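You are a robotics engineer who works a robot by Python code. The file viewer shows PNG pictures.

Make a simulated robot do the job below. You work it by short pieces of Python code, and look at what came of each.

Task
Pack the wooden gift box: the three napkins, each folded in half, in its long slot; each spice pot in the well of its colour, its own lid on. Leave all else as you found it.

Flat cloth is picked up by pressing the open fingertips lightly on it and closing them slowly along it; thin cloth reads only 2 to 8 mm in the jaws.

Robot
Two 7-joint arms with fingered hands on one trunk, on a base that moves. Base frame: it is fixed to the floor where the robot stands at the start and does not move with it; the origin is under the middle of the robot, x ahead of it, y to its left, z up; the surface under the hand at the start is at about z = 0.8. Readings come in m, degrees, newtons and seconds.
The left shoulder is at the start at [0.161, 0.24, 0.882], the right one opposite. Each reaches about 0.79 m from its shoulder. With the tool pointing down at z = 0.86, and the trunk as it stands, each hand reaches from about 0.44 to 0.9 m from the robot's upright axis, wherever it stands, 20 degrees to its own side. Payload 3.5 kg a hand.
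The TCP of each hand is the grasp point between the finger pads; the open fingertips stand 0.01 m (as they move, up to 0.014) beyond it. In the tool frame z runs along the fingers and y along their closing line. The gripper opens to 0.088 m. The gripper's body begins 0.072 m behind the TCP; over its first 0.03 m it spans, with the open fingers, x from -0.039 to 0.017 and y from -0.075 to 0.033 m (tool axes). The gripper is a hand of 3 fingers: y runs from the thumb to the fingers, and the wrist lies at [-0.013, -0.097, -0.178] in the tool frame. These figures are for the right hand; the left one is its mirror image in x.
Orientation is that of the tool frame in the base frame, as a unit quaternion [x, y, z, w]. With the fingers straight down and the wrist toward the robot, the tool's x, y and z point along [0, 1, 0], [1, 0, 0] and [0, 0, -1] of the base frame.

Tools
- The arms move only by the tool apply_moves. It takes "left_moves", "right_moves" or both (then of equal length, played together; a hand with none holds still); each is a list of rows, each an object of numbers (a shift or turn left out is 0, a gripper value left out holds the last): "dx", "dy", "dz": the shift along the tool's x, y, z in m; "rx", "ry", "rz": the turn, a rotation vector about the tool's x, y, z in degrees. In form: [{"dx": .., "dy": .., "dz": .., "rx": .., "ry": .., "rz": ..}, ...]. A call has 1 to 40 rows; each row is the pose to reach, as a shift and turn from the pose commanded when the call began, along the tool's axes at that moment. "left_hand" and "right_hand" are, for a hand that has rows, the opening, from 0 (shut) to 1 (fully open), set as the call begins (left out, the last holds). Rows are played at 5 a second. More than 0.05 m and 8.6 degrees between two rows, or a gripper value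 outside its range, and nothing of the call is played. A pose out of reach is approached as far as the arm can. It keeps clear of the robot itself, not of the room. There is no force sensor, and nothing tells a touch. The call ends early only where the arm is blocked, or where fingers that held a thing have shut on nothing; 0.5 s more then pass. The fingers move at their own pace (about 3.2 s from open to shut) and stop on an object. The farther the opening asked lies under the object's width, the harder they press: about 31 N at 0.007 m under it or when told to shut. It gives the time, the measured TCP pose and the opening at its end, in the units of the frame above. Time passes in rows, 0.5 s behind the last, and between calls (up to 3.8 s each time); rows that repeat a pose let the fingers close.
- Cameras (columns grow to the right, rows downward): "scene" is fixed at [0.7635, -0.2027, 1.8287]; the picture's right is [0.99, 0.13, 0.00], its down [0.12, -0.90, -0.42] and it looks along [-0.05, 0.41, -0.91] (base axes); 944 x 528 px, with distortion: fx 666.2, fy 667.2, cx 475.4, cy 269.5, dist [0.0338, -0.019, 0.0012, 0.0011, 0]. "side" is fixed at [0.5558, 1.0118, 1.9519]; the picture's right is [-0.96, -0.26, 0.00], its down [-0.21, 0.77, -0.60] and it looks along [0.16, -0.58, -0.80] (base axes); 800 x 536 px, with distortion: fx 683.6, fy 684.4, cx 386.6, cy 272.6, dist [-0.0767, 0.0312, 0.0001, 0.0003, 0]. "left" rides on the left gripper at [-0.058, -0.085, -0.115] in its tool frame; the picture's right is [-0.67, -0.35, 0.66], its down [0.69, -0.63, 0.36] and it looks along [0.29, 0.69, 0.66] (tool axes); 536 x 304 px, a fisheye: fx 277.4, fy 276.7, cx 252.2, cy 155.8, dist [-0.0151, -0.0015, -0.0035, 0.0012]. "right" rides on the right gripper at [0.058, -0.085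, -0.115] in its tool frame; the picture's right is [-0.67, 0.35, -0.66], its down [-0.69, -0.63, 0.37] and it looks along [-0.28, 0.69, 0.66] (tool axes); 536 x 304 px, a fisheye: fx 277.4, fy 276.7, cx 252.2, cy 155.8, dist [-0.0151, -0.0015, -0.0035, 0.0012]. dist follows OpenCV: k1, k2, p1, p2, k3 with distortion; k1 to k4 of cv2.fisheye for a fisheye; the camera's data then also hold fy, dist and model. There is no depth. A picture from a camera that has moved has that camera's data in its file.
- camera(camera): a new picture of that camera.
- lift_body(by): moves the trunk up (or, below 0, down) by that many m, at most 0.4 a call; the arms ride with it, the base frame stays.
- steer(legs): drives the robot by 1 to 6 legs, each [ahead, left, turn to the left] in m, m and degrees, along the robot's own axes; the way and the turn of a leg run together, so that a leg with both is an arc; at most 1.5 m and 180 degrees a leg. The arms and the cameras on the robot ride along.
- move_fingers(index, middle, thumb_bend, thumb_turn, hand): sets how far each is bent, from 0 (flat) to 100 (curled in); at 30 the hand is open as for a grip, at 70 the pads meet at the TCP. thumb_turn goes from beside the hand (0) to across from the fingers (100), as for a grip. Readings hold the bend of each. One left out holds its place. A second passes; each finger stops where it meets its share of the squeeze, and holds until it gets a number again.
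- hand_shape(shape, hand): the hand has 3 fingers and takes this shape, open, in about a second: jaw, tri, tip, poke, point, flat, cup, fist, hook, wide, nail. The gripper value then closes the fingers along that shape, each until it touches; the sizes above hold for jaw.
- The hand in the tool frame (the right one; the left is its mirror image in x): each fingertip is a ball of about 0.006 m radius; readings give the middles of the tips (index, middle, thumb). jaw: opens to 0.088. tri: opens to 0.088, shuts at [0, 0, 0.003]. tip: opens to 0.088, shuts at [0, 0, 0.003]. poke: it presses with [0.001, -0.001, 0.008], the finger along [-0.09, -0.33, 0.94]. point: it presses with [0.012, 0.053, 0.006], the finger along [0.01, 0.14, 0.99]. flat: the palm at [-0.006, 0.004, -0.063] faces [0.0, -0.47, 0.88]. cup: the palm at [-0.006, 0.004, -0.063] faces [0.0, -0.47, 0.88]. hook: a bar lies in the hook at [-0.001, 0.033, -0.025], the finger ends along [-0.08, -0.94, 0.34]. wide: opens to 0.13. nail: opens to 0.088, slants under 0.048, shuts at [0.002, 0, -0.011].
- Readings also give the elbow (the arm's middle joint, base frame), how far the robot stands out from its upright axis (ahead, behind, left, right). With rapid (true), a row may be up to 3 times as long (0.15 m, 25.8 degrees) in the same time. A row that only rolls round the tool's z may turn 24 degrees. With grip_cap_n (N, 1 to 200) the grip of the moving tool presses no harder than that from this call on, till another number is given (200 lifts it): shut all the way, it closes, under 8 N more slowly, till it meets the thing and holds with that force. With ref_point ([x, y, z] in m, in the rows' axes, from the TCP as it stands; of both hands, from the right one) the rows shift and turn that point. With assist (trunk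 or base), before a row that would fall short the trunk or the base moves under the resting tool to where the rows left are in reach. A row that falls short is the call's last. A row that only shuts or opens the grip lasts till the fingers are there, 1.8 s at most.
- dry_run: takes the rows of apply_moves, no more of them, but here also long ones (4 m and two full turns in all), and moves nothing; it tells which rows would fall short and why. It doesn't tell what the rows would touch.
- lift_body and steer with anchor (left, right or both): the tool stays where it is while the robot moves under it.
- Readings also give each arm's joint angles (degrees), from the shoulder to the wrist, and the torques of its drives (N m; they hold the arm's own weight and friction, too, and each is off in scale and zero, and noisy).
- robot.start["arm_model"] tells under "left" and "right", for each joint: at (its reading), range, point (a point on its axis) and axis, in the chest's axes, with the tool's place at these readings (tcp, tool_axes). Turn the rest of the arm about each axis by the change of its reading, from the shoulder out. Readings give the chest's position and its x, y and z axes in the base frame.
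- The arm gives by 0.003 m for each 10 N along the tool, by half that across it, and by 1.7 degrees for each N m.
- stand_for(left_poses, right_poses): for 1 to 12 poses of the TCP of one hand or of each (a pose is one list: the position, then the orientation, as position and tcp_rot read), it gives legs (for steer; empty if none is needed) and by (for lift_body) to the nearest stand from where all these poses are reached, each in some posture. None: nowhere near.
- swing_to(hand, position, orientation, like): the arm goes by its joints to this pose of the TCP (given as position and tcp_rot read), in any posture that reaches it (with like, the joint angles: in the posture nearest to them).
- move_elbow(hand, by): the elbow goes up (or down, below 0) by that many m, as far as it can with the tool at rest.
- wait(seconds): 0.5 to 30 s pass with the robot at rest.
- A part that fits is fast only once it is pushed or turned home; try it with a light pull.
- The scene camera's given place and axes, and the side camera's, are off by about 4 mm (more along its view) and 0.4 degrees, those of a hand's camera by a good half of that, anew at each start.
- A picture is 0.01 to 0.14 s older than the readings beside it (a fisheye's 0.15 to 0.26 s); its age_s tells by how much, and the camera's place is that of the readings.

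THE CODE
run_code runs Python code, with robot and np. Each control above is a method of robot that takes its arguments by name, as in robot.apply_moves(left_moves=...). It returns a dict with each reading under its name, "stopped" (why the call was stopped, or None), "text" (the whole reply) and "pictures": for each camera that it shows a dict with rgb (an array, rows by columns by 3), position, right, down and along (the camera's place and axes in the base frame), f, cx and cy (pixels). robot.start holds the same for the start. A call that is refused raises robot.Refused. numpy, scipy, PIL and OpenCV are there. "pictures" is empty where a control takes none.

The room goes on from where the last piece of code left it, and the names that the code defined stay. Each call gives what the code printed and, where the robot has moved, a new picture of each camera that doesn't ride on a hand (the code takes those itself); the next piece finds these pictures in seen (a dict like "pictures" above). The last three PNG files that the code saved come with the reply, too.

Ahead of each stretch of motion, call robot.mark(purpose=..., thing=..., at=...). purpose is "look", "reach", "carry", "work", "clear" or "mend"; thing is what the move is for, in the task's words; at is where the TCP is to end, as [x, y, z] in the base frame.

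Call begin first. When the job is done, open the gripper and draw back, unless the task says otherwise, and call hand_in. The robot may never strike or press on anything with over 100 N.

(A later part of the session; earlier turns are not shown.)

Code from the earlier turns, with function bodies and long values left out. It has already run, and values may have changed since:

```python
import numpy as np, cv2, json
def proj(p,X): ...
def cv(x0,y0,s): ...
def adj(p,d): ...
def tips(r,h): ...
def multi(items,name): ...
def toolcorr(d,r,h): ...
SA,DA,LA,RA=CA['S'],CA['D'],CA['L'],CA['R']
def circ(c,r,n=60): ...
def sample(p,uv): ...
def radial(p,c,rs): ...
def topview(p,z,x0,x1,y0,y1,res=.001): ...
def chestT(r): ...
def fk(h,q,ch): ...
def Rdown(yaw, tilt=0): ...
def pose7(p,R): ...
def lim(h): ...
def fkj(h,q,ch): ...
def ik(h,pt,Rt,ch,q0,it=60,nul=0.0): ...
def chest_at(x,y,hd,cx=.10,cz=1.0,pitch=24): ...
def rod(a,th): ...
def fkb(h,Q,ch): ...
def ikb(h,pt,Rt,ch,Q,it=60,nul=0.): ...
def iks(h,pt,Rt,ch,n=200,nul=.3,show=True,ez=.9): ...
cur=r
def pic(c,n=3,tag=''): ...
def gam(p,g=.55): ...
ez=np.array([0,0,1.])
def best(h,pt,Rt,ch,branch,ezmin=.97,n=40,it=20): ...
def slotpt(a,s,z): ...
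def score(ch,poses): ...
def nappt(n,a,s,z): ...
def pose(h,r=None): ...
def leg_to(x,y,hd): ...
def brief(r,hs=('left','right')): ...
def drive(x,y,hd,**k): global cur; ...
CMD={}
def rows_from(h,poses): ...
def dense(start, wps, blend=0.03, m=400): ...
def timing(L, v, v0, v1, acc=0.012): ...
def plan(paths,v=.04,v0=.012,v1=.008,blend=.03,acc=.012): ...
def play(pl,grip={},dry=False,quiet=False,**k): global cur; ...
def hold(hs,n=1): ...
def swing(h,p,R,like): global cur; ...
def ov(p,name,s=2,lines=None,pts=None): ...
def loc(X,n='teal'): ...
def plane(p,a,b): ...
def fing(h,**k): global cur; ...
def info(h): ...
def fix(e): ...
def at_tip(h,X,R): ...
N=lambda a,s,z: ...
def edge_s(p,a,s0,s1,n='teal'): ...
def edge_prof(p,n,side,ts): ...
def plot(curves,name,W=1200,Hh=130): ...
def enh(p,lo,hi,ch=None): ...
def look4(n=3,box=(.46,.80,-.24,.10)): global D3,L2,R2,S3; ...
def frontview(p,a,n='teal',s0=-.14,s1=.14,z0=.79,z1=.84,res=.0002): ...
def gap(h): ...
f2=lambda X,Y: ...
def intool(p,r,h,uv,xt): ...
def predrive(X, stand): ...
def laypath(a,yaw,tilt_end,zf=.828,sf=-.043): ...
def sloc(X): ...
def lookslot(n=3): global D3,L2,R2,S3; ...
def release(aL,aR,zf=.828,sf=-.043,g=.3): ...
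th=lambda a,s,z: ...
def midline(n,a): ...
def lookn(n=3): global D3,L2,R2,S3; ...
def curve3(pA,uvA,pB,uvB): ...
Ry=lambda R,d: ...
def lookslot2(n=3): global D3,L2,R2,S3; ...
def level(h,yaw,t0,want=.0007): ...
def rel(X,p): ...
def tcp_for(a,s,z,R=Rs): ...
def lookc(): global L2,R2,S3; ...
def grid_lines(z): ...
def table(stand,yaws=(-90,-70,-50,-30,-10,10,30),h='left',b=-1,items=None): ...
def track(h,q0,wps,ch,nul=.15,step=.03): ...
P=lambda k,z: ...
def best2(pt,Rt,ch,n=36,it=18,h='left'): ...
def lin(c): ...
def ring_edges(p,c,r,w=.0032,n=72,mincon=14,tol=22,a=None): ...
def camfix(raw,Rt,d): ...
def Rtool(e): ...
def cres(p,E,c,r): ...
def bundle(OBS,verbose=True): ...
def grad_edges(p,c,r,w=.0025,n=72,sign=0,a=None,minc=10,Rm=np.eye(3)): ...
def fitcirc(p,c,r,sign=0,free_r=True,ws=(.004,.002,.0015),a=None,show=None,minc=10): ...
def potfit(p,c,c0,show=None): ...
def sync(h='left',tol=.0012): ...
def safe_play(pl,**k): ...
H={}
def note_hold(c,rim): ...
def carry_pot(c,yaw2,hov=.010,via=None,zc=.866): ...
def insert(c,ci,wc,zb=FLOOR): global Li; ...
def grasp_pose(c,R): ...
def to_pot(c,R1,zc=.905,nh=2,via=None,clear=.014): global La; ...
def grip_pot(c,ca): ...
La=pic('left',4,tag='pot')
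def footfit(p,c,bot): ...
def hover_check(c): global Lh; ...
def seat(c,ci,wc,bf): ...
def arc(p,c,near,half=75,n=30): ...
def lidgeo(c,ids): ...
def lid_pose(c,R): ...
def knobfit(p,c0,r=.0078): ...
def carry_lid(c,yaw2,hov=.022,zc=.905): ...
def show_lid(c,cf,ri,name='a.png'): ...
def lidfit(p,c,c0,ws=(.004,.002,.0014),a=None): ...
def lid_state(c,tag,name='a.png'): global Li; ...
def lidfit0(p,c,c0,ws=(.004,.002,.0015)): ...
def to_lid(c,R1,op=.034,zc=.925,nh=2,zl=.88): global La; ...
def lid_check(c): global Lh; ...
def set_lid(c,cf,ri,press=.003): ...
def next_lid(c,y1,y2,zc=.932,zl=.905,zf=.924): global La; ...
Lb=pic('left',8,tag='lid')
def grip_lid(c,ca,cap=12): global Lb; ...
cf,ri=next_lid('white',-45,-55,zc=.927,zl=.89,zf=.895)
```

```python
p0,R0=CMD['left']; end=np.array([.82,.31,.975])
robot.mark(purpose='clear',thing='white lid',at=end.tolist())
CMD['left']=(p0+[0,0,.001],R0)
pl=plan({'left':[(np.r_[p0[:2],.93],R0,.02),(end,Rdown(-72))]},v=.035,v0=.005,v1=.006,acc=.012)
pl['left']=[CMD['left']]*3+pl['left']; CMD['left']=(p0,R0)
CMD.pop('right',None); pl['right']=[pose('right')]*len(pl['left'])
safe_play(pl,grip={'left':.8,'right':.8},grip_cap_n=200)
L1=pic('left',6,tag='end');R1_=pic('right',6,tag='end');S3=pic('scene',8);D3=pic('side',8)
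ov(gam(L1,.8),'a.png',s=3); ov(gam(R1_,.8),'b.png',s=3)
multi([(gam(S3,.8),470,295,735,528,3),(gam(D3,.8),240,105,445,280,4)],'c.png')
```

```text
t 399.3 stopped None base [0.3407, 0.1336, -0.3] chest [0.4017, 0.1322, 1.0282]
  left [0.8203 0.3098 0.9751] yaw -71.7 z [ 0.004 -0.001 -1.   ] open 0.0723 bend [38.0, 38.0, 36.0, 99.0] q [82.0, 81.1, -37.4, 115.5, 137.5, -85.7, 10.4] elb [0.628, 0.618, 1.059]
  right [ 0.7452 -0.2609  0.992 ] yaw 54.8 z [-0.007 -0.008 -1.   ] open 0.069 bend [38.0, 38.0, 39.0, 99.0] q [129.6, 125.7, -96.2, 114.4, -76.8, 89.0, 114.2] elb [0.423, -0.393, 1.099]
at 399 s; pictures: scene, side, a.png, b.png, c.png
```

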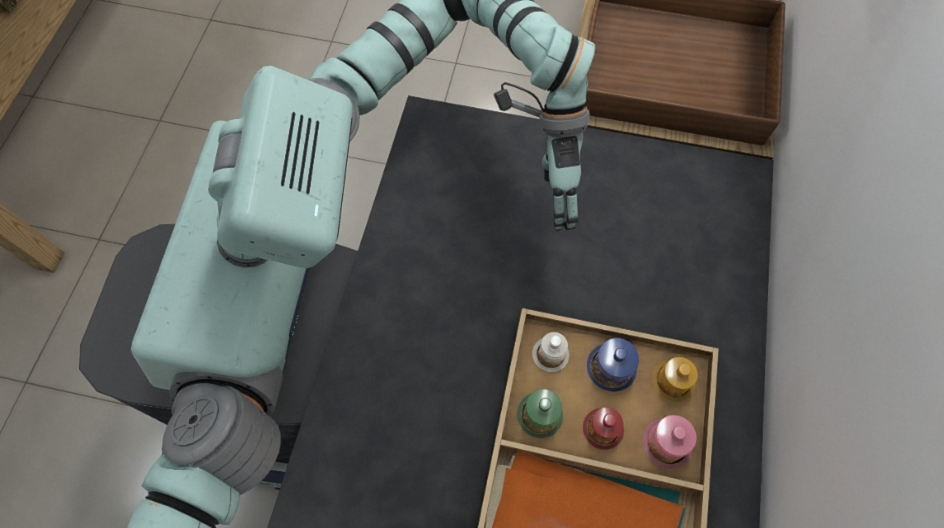

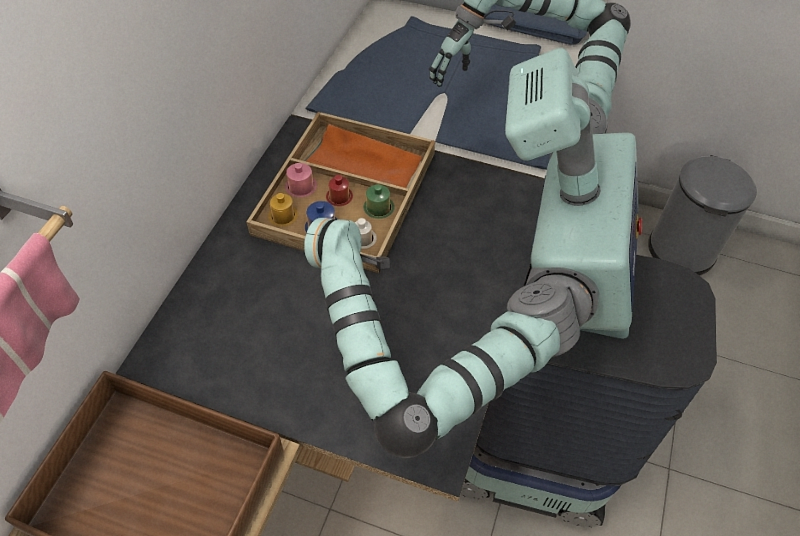

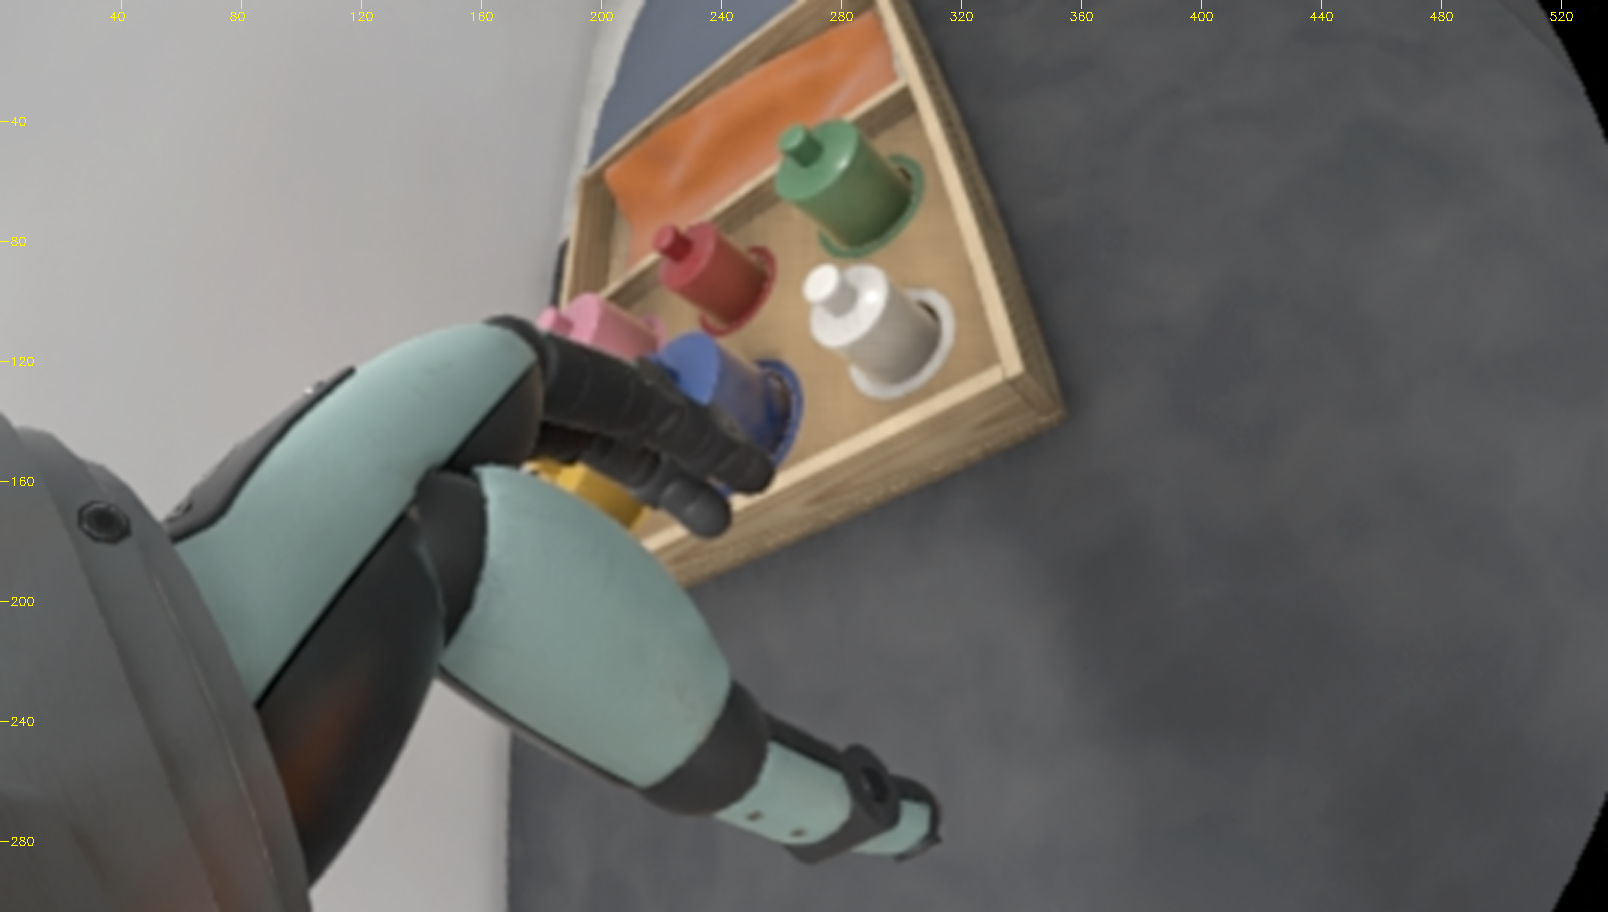

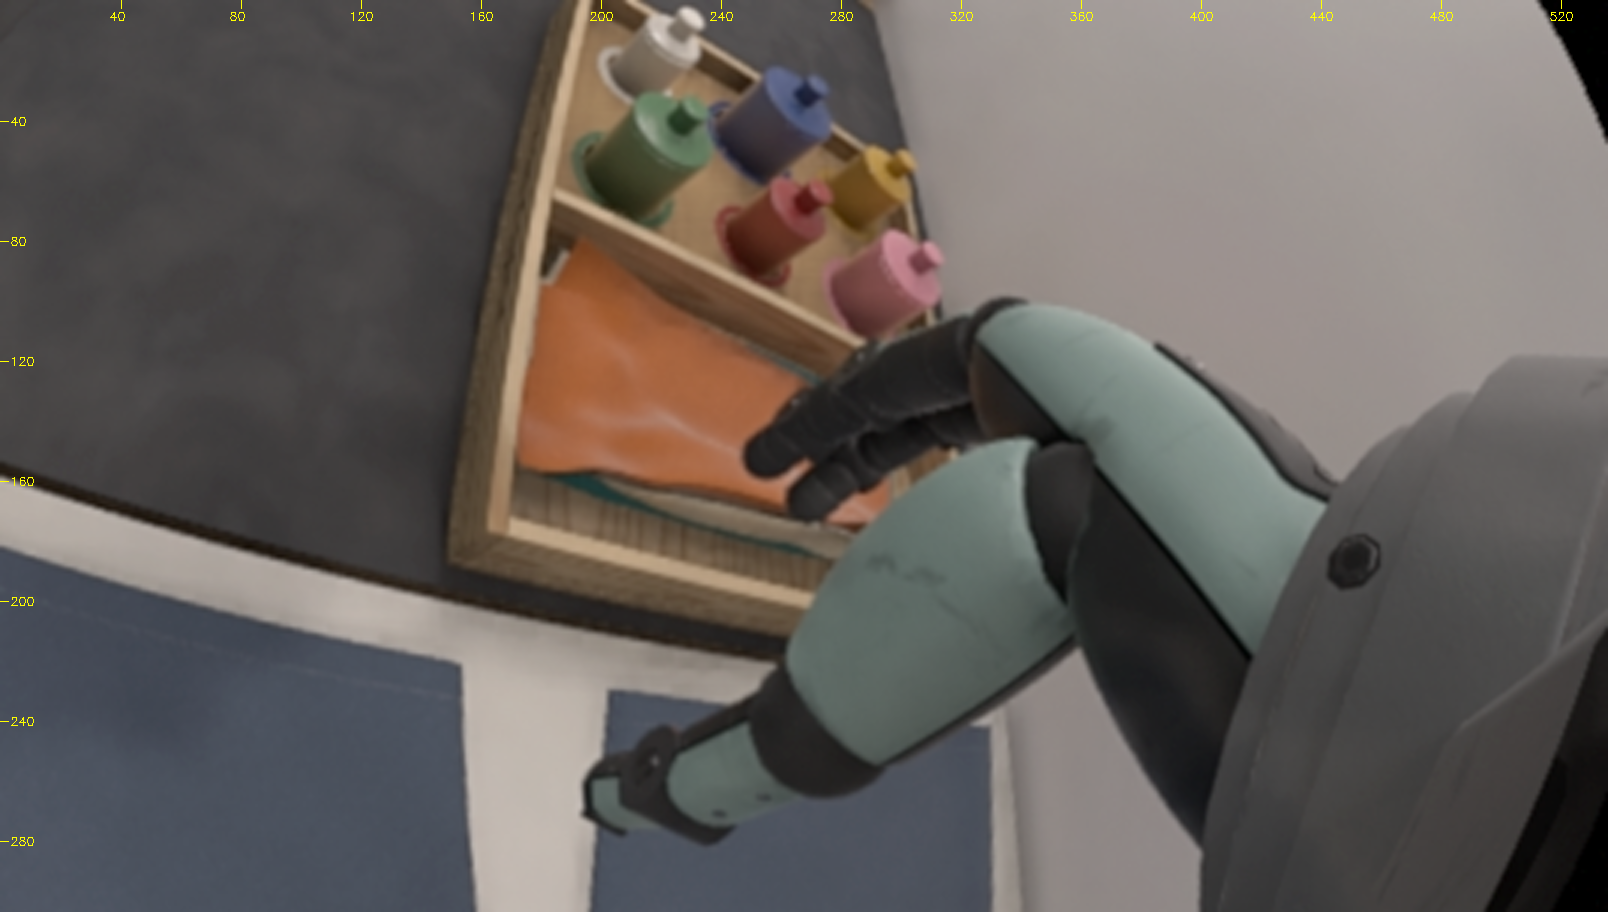

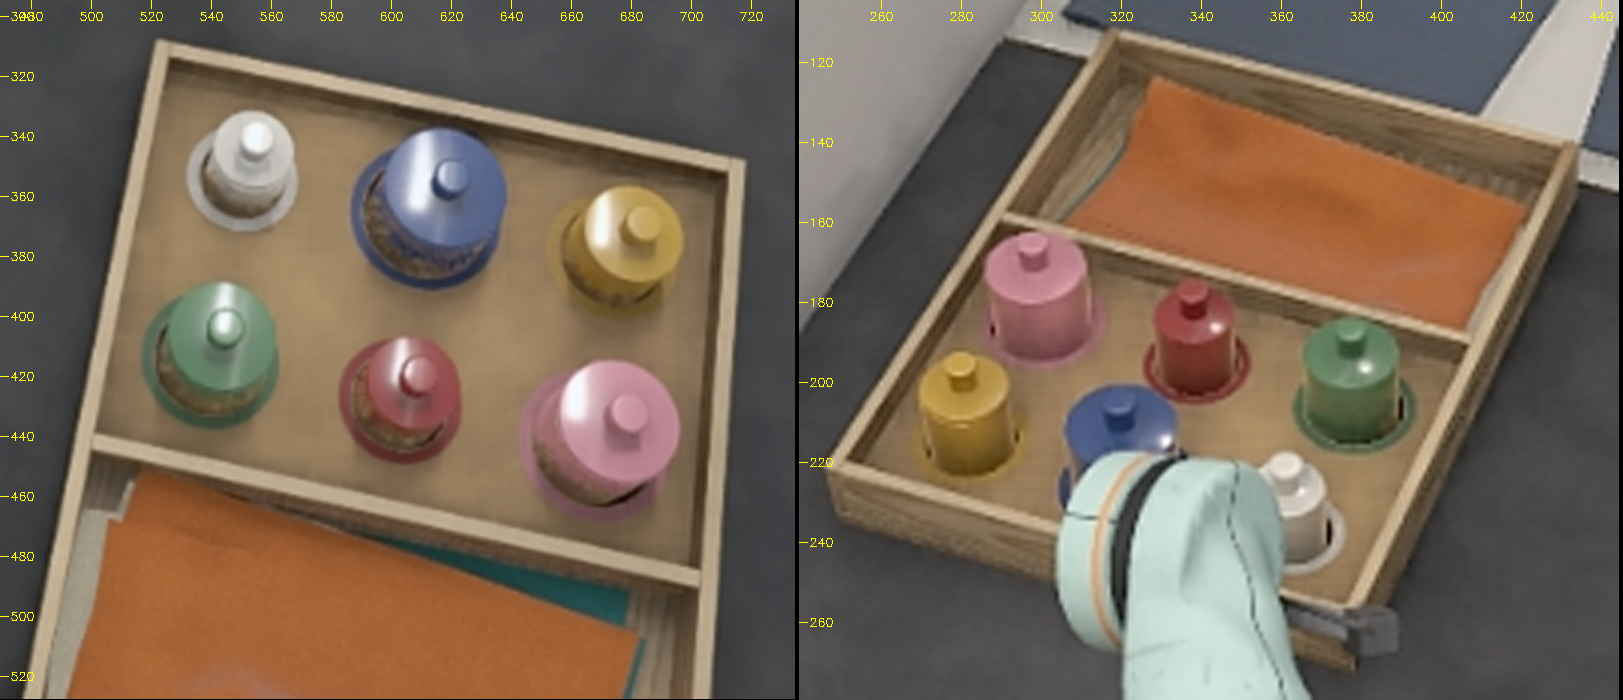

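```python
multi([(SA,400,0,800,528,2),(S3,400,0,800,528,2)],'a.png')
multi([(DA,0,0,800,536,1),(D3,0,0,800,536,1)],'b.png')
def shift(A,B,x0,y0,x1,y1):
    g=lambda p: cv2.cvtColor(p['rgb'][y0:y1,x0:x1],cv2.COLOR_RGB2GRAY).astype(np.float32)
    return np.round(cv2.phaseCorrelate(g(A),g(B),cv2.createHanningWindow((x1-x0,y1-y0),cv2.CV_32F))[0],2)
print('box corner',shift(SA,S3,505,300,535,330),shift(SA,S3,700,336,730,366),'tray',shift(SA,S3,740,90,795,150),'shorts',shift(DA,D3,400,85,470,140))
```

```text
box corner [ 0.07 -0.07] [-0.08  0.14] tray [-0.06 -0.01] shorts [0.   0.07]
at 399 s; pictures: a.png, b.png
```

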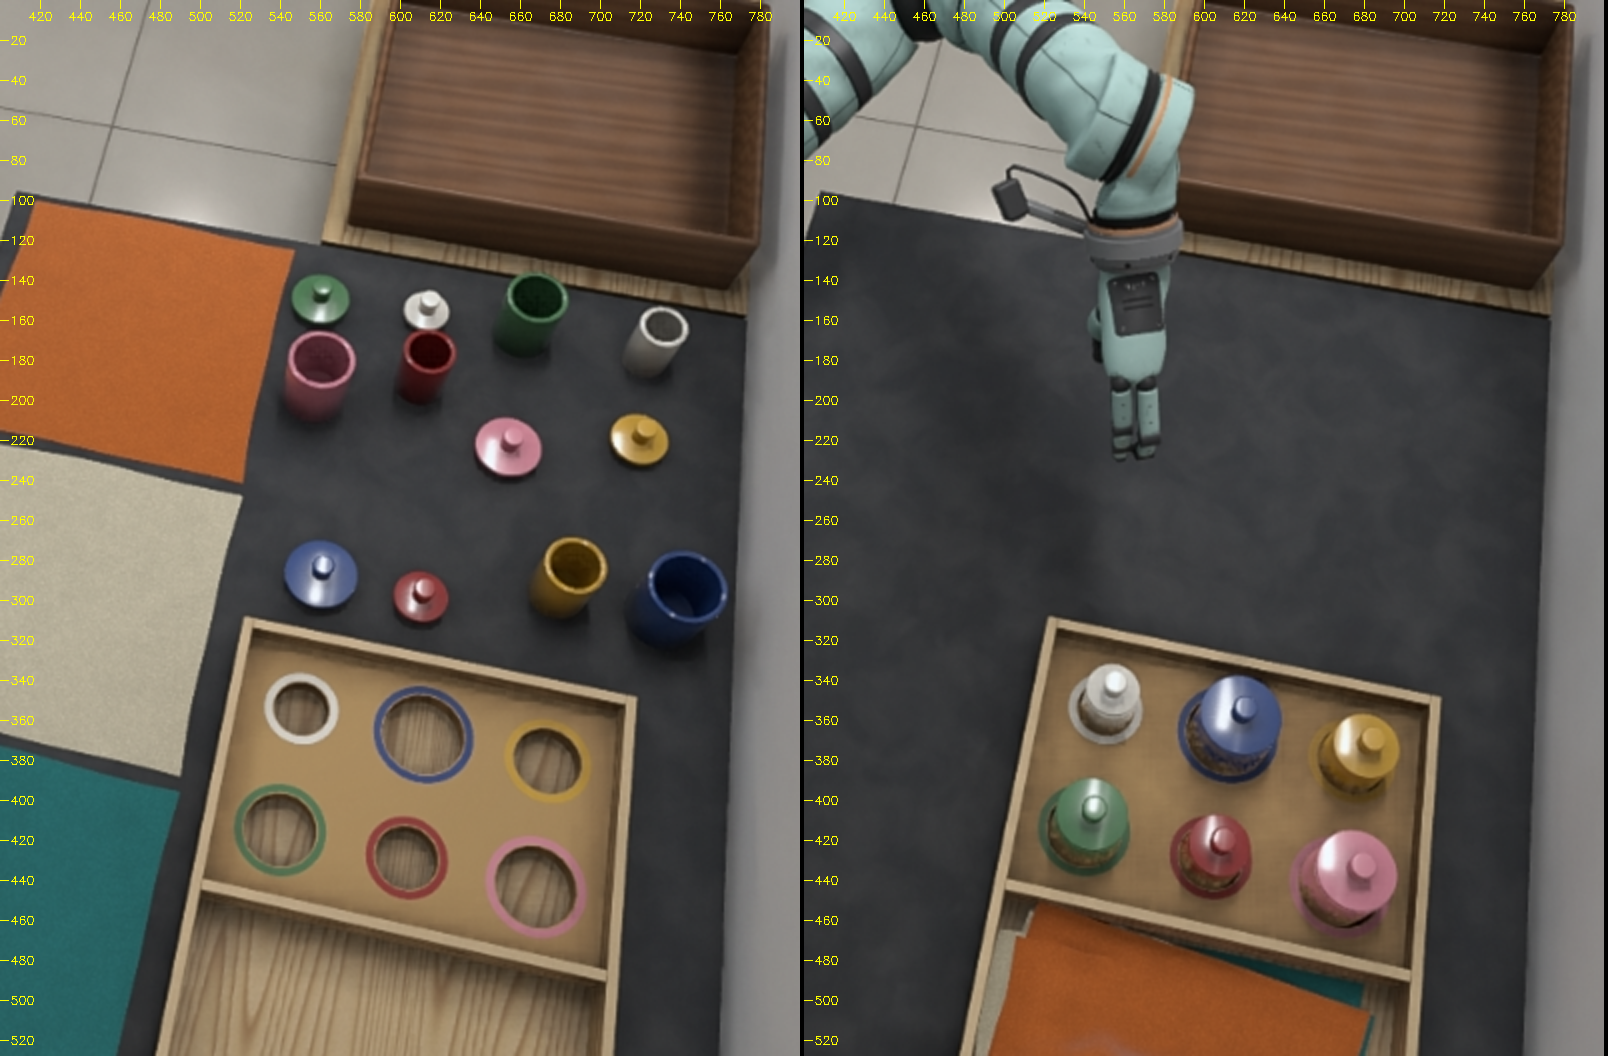

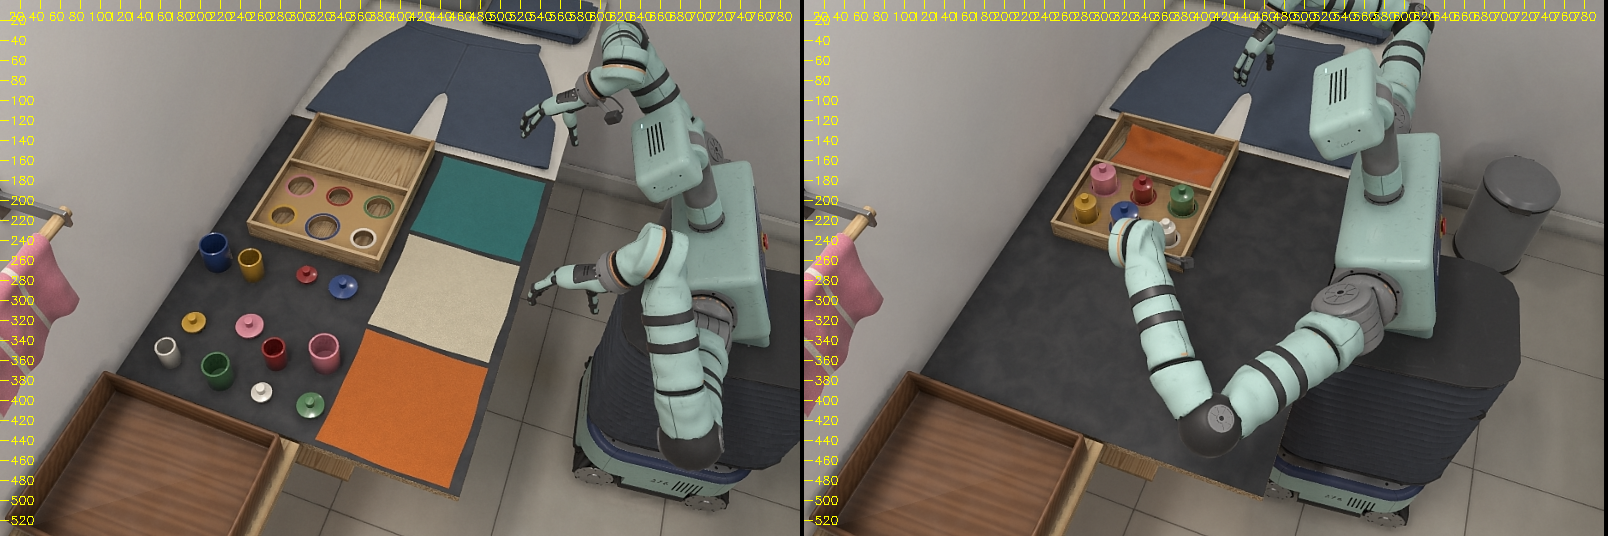

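Request:
hand_in()

```text
Handed in.
```

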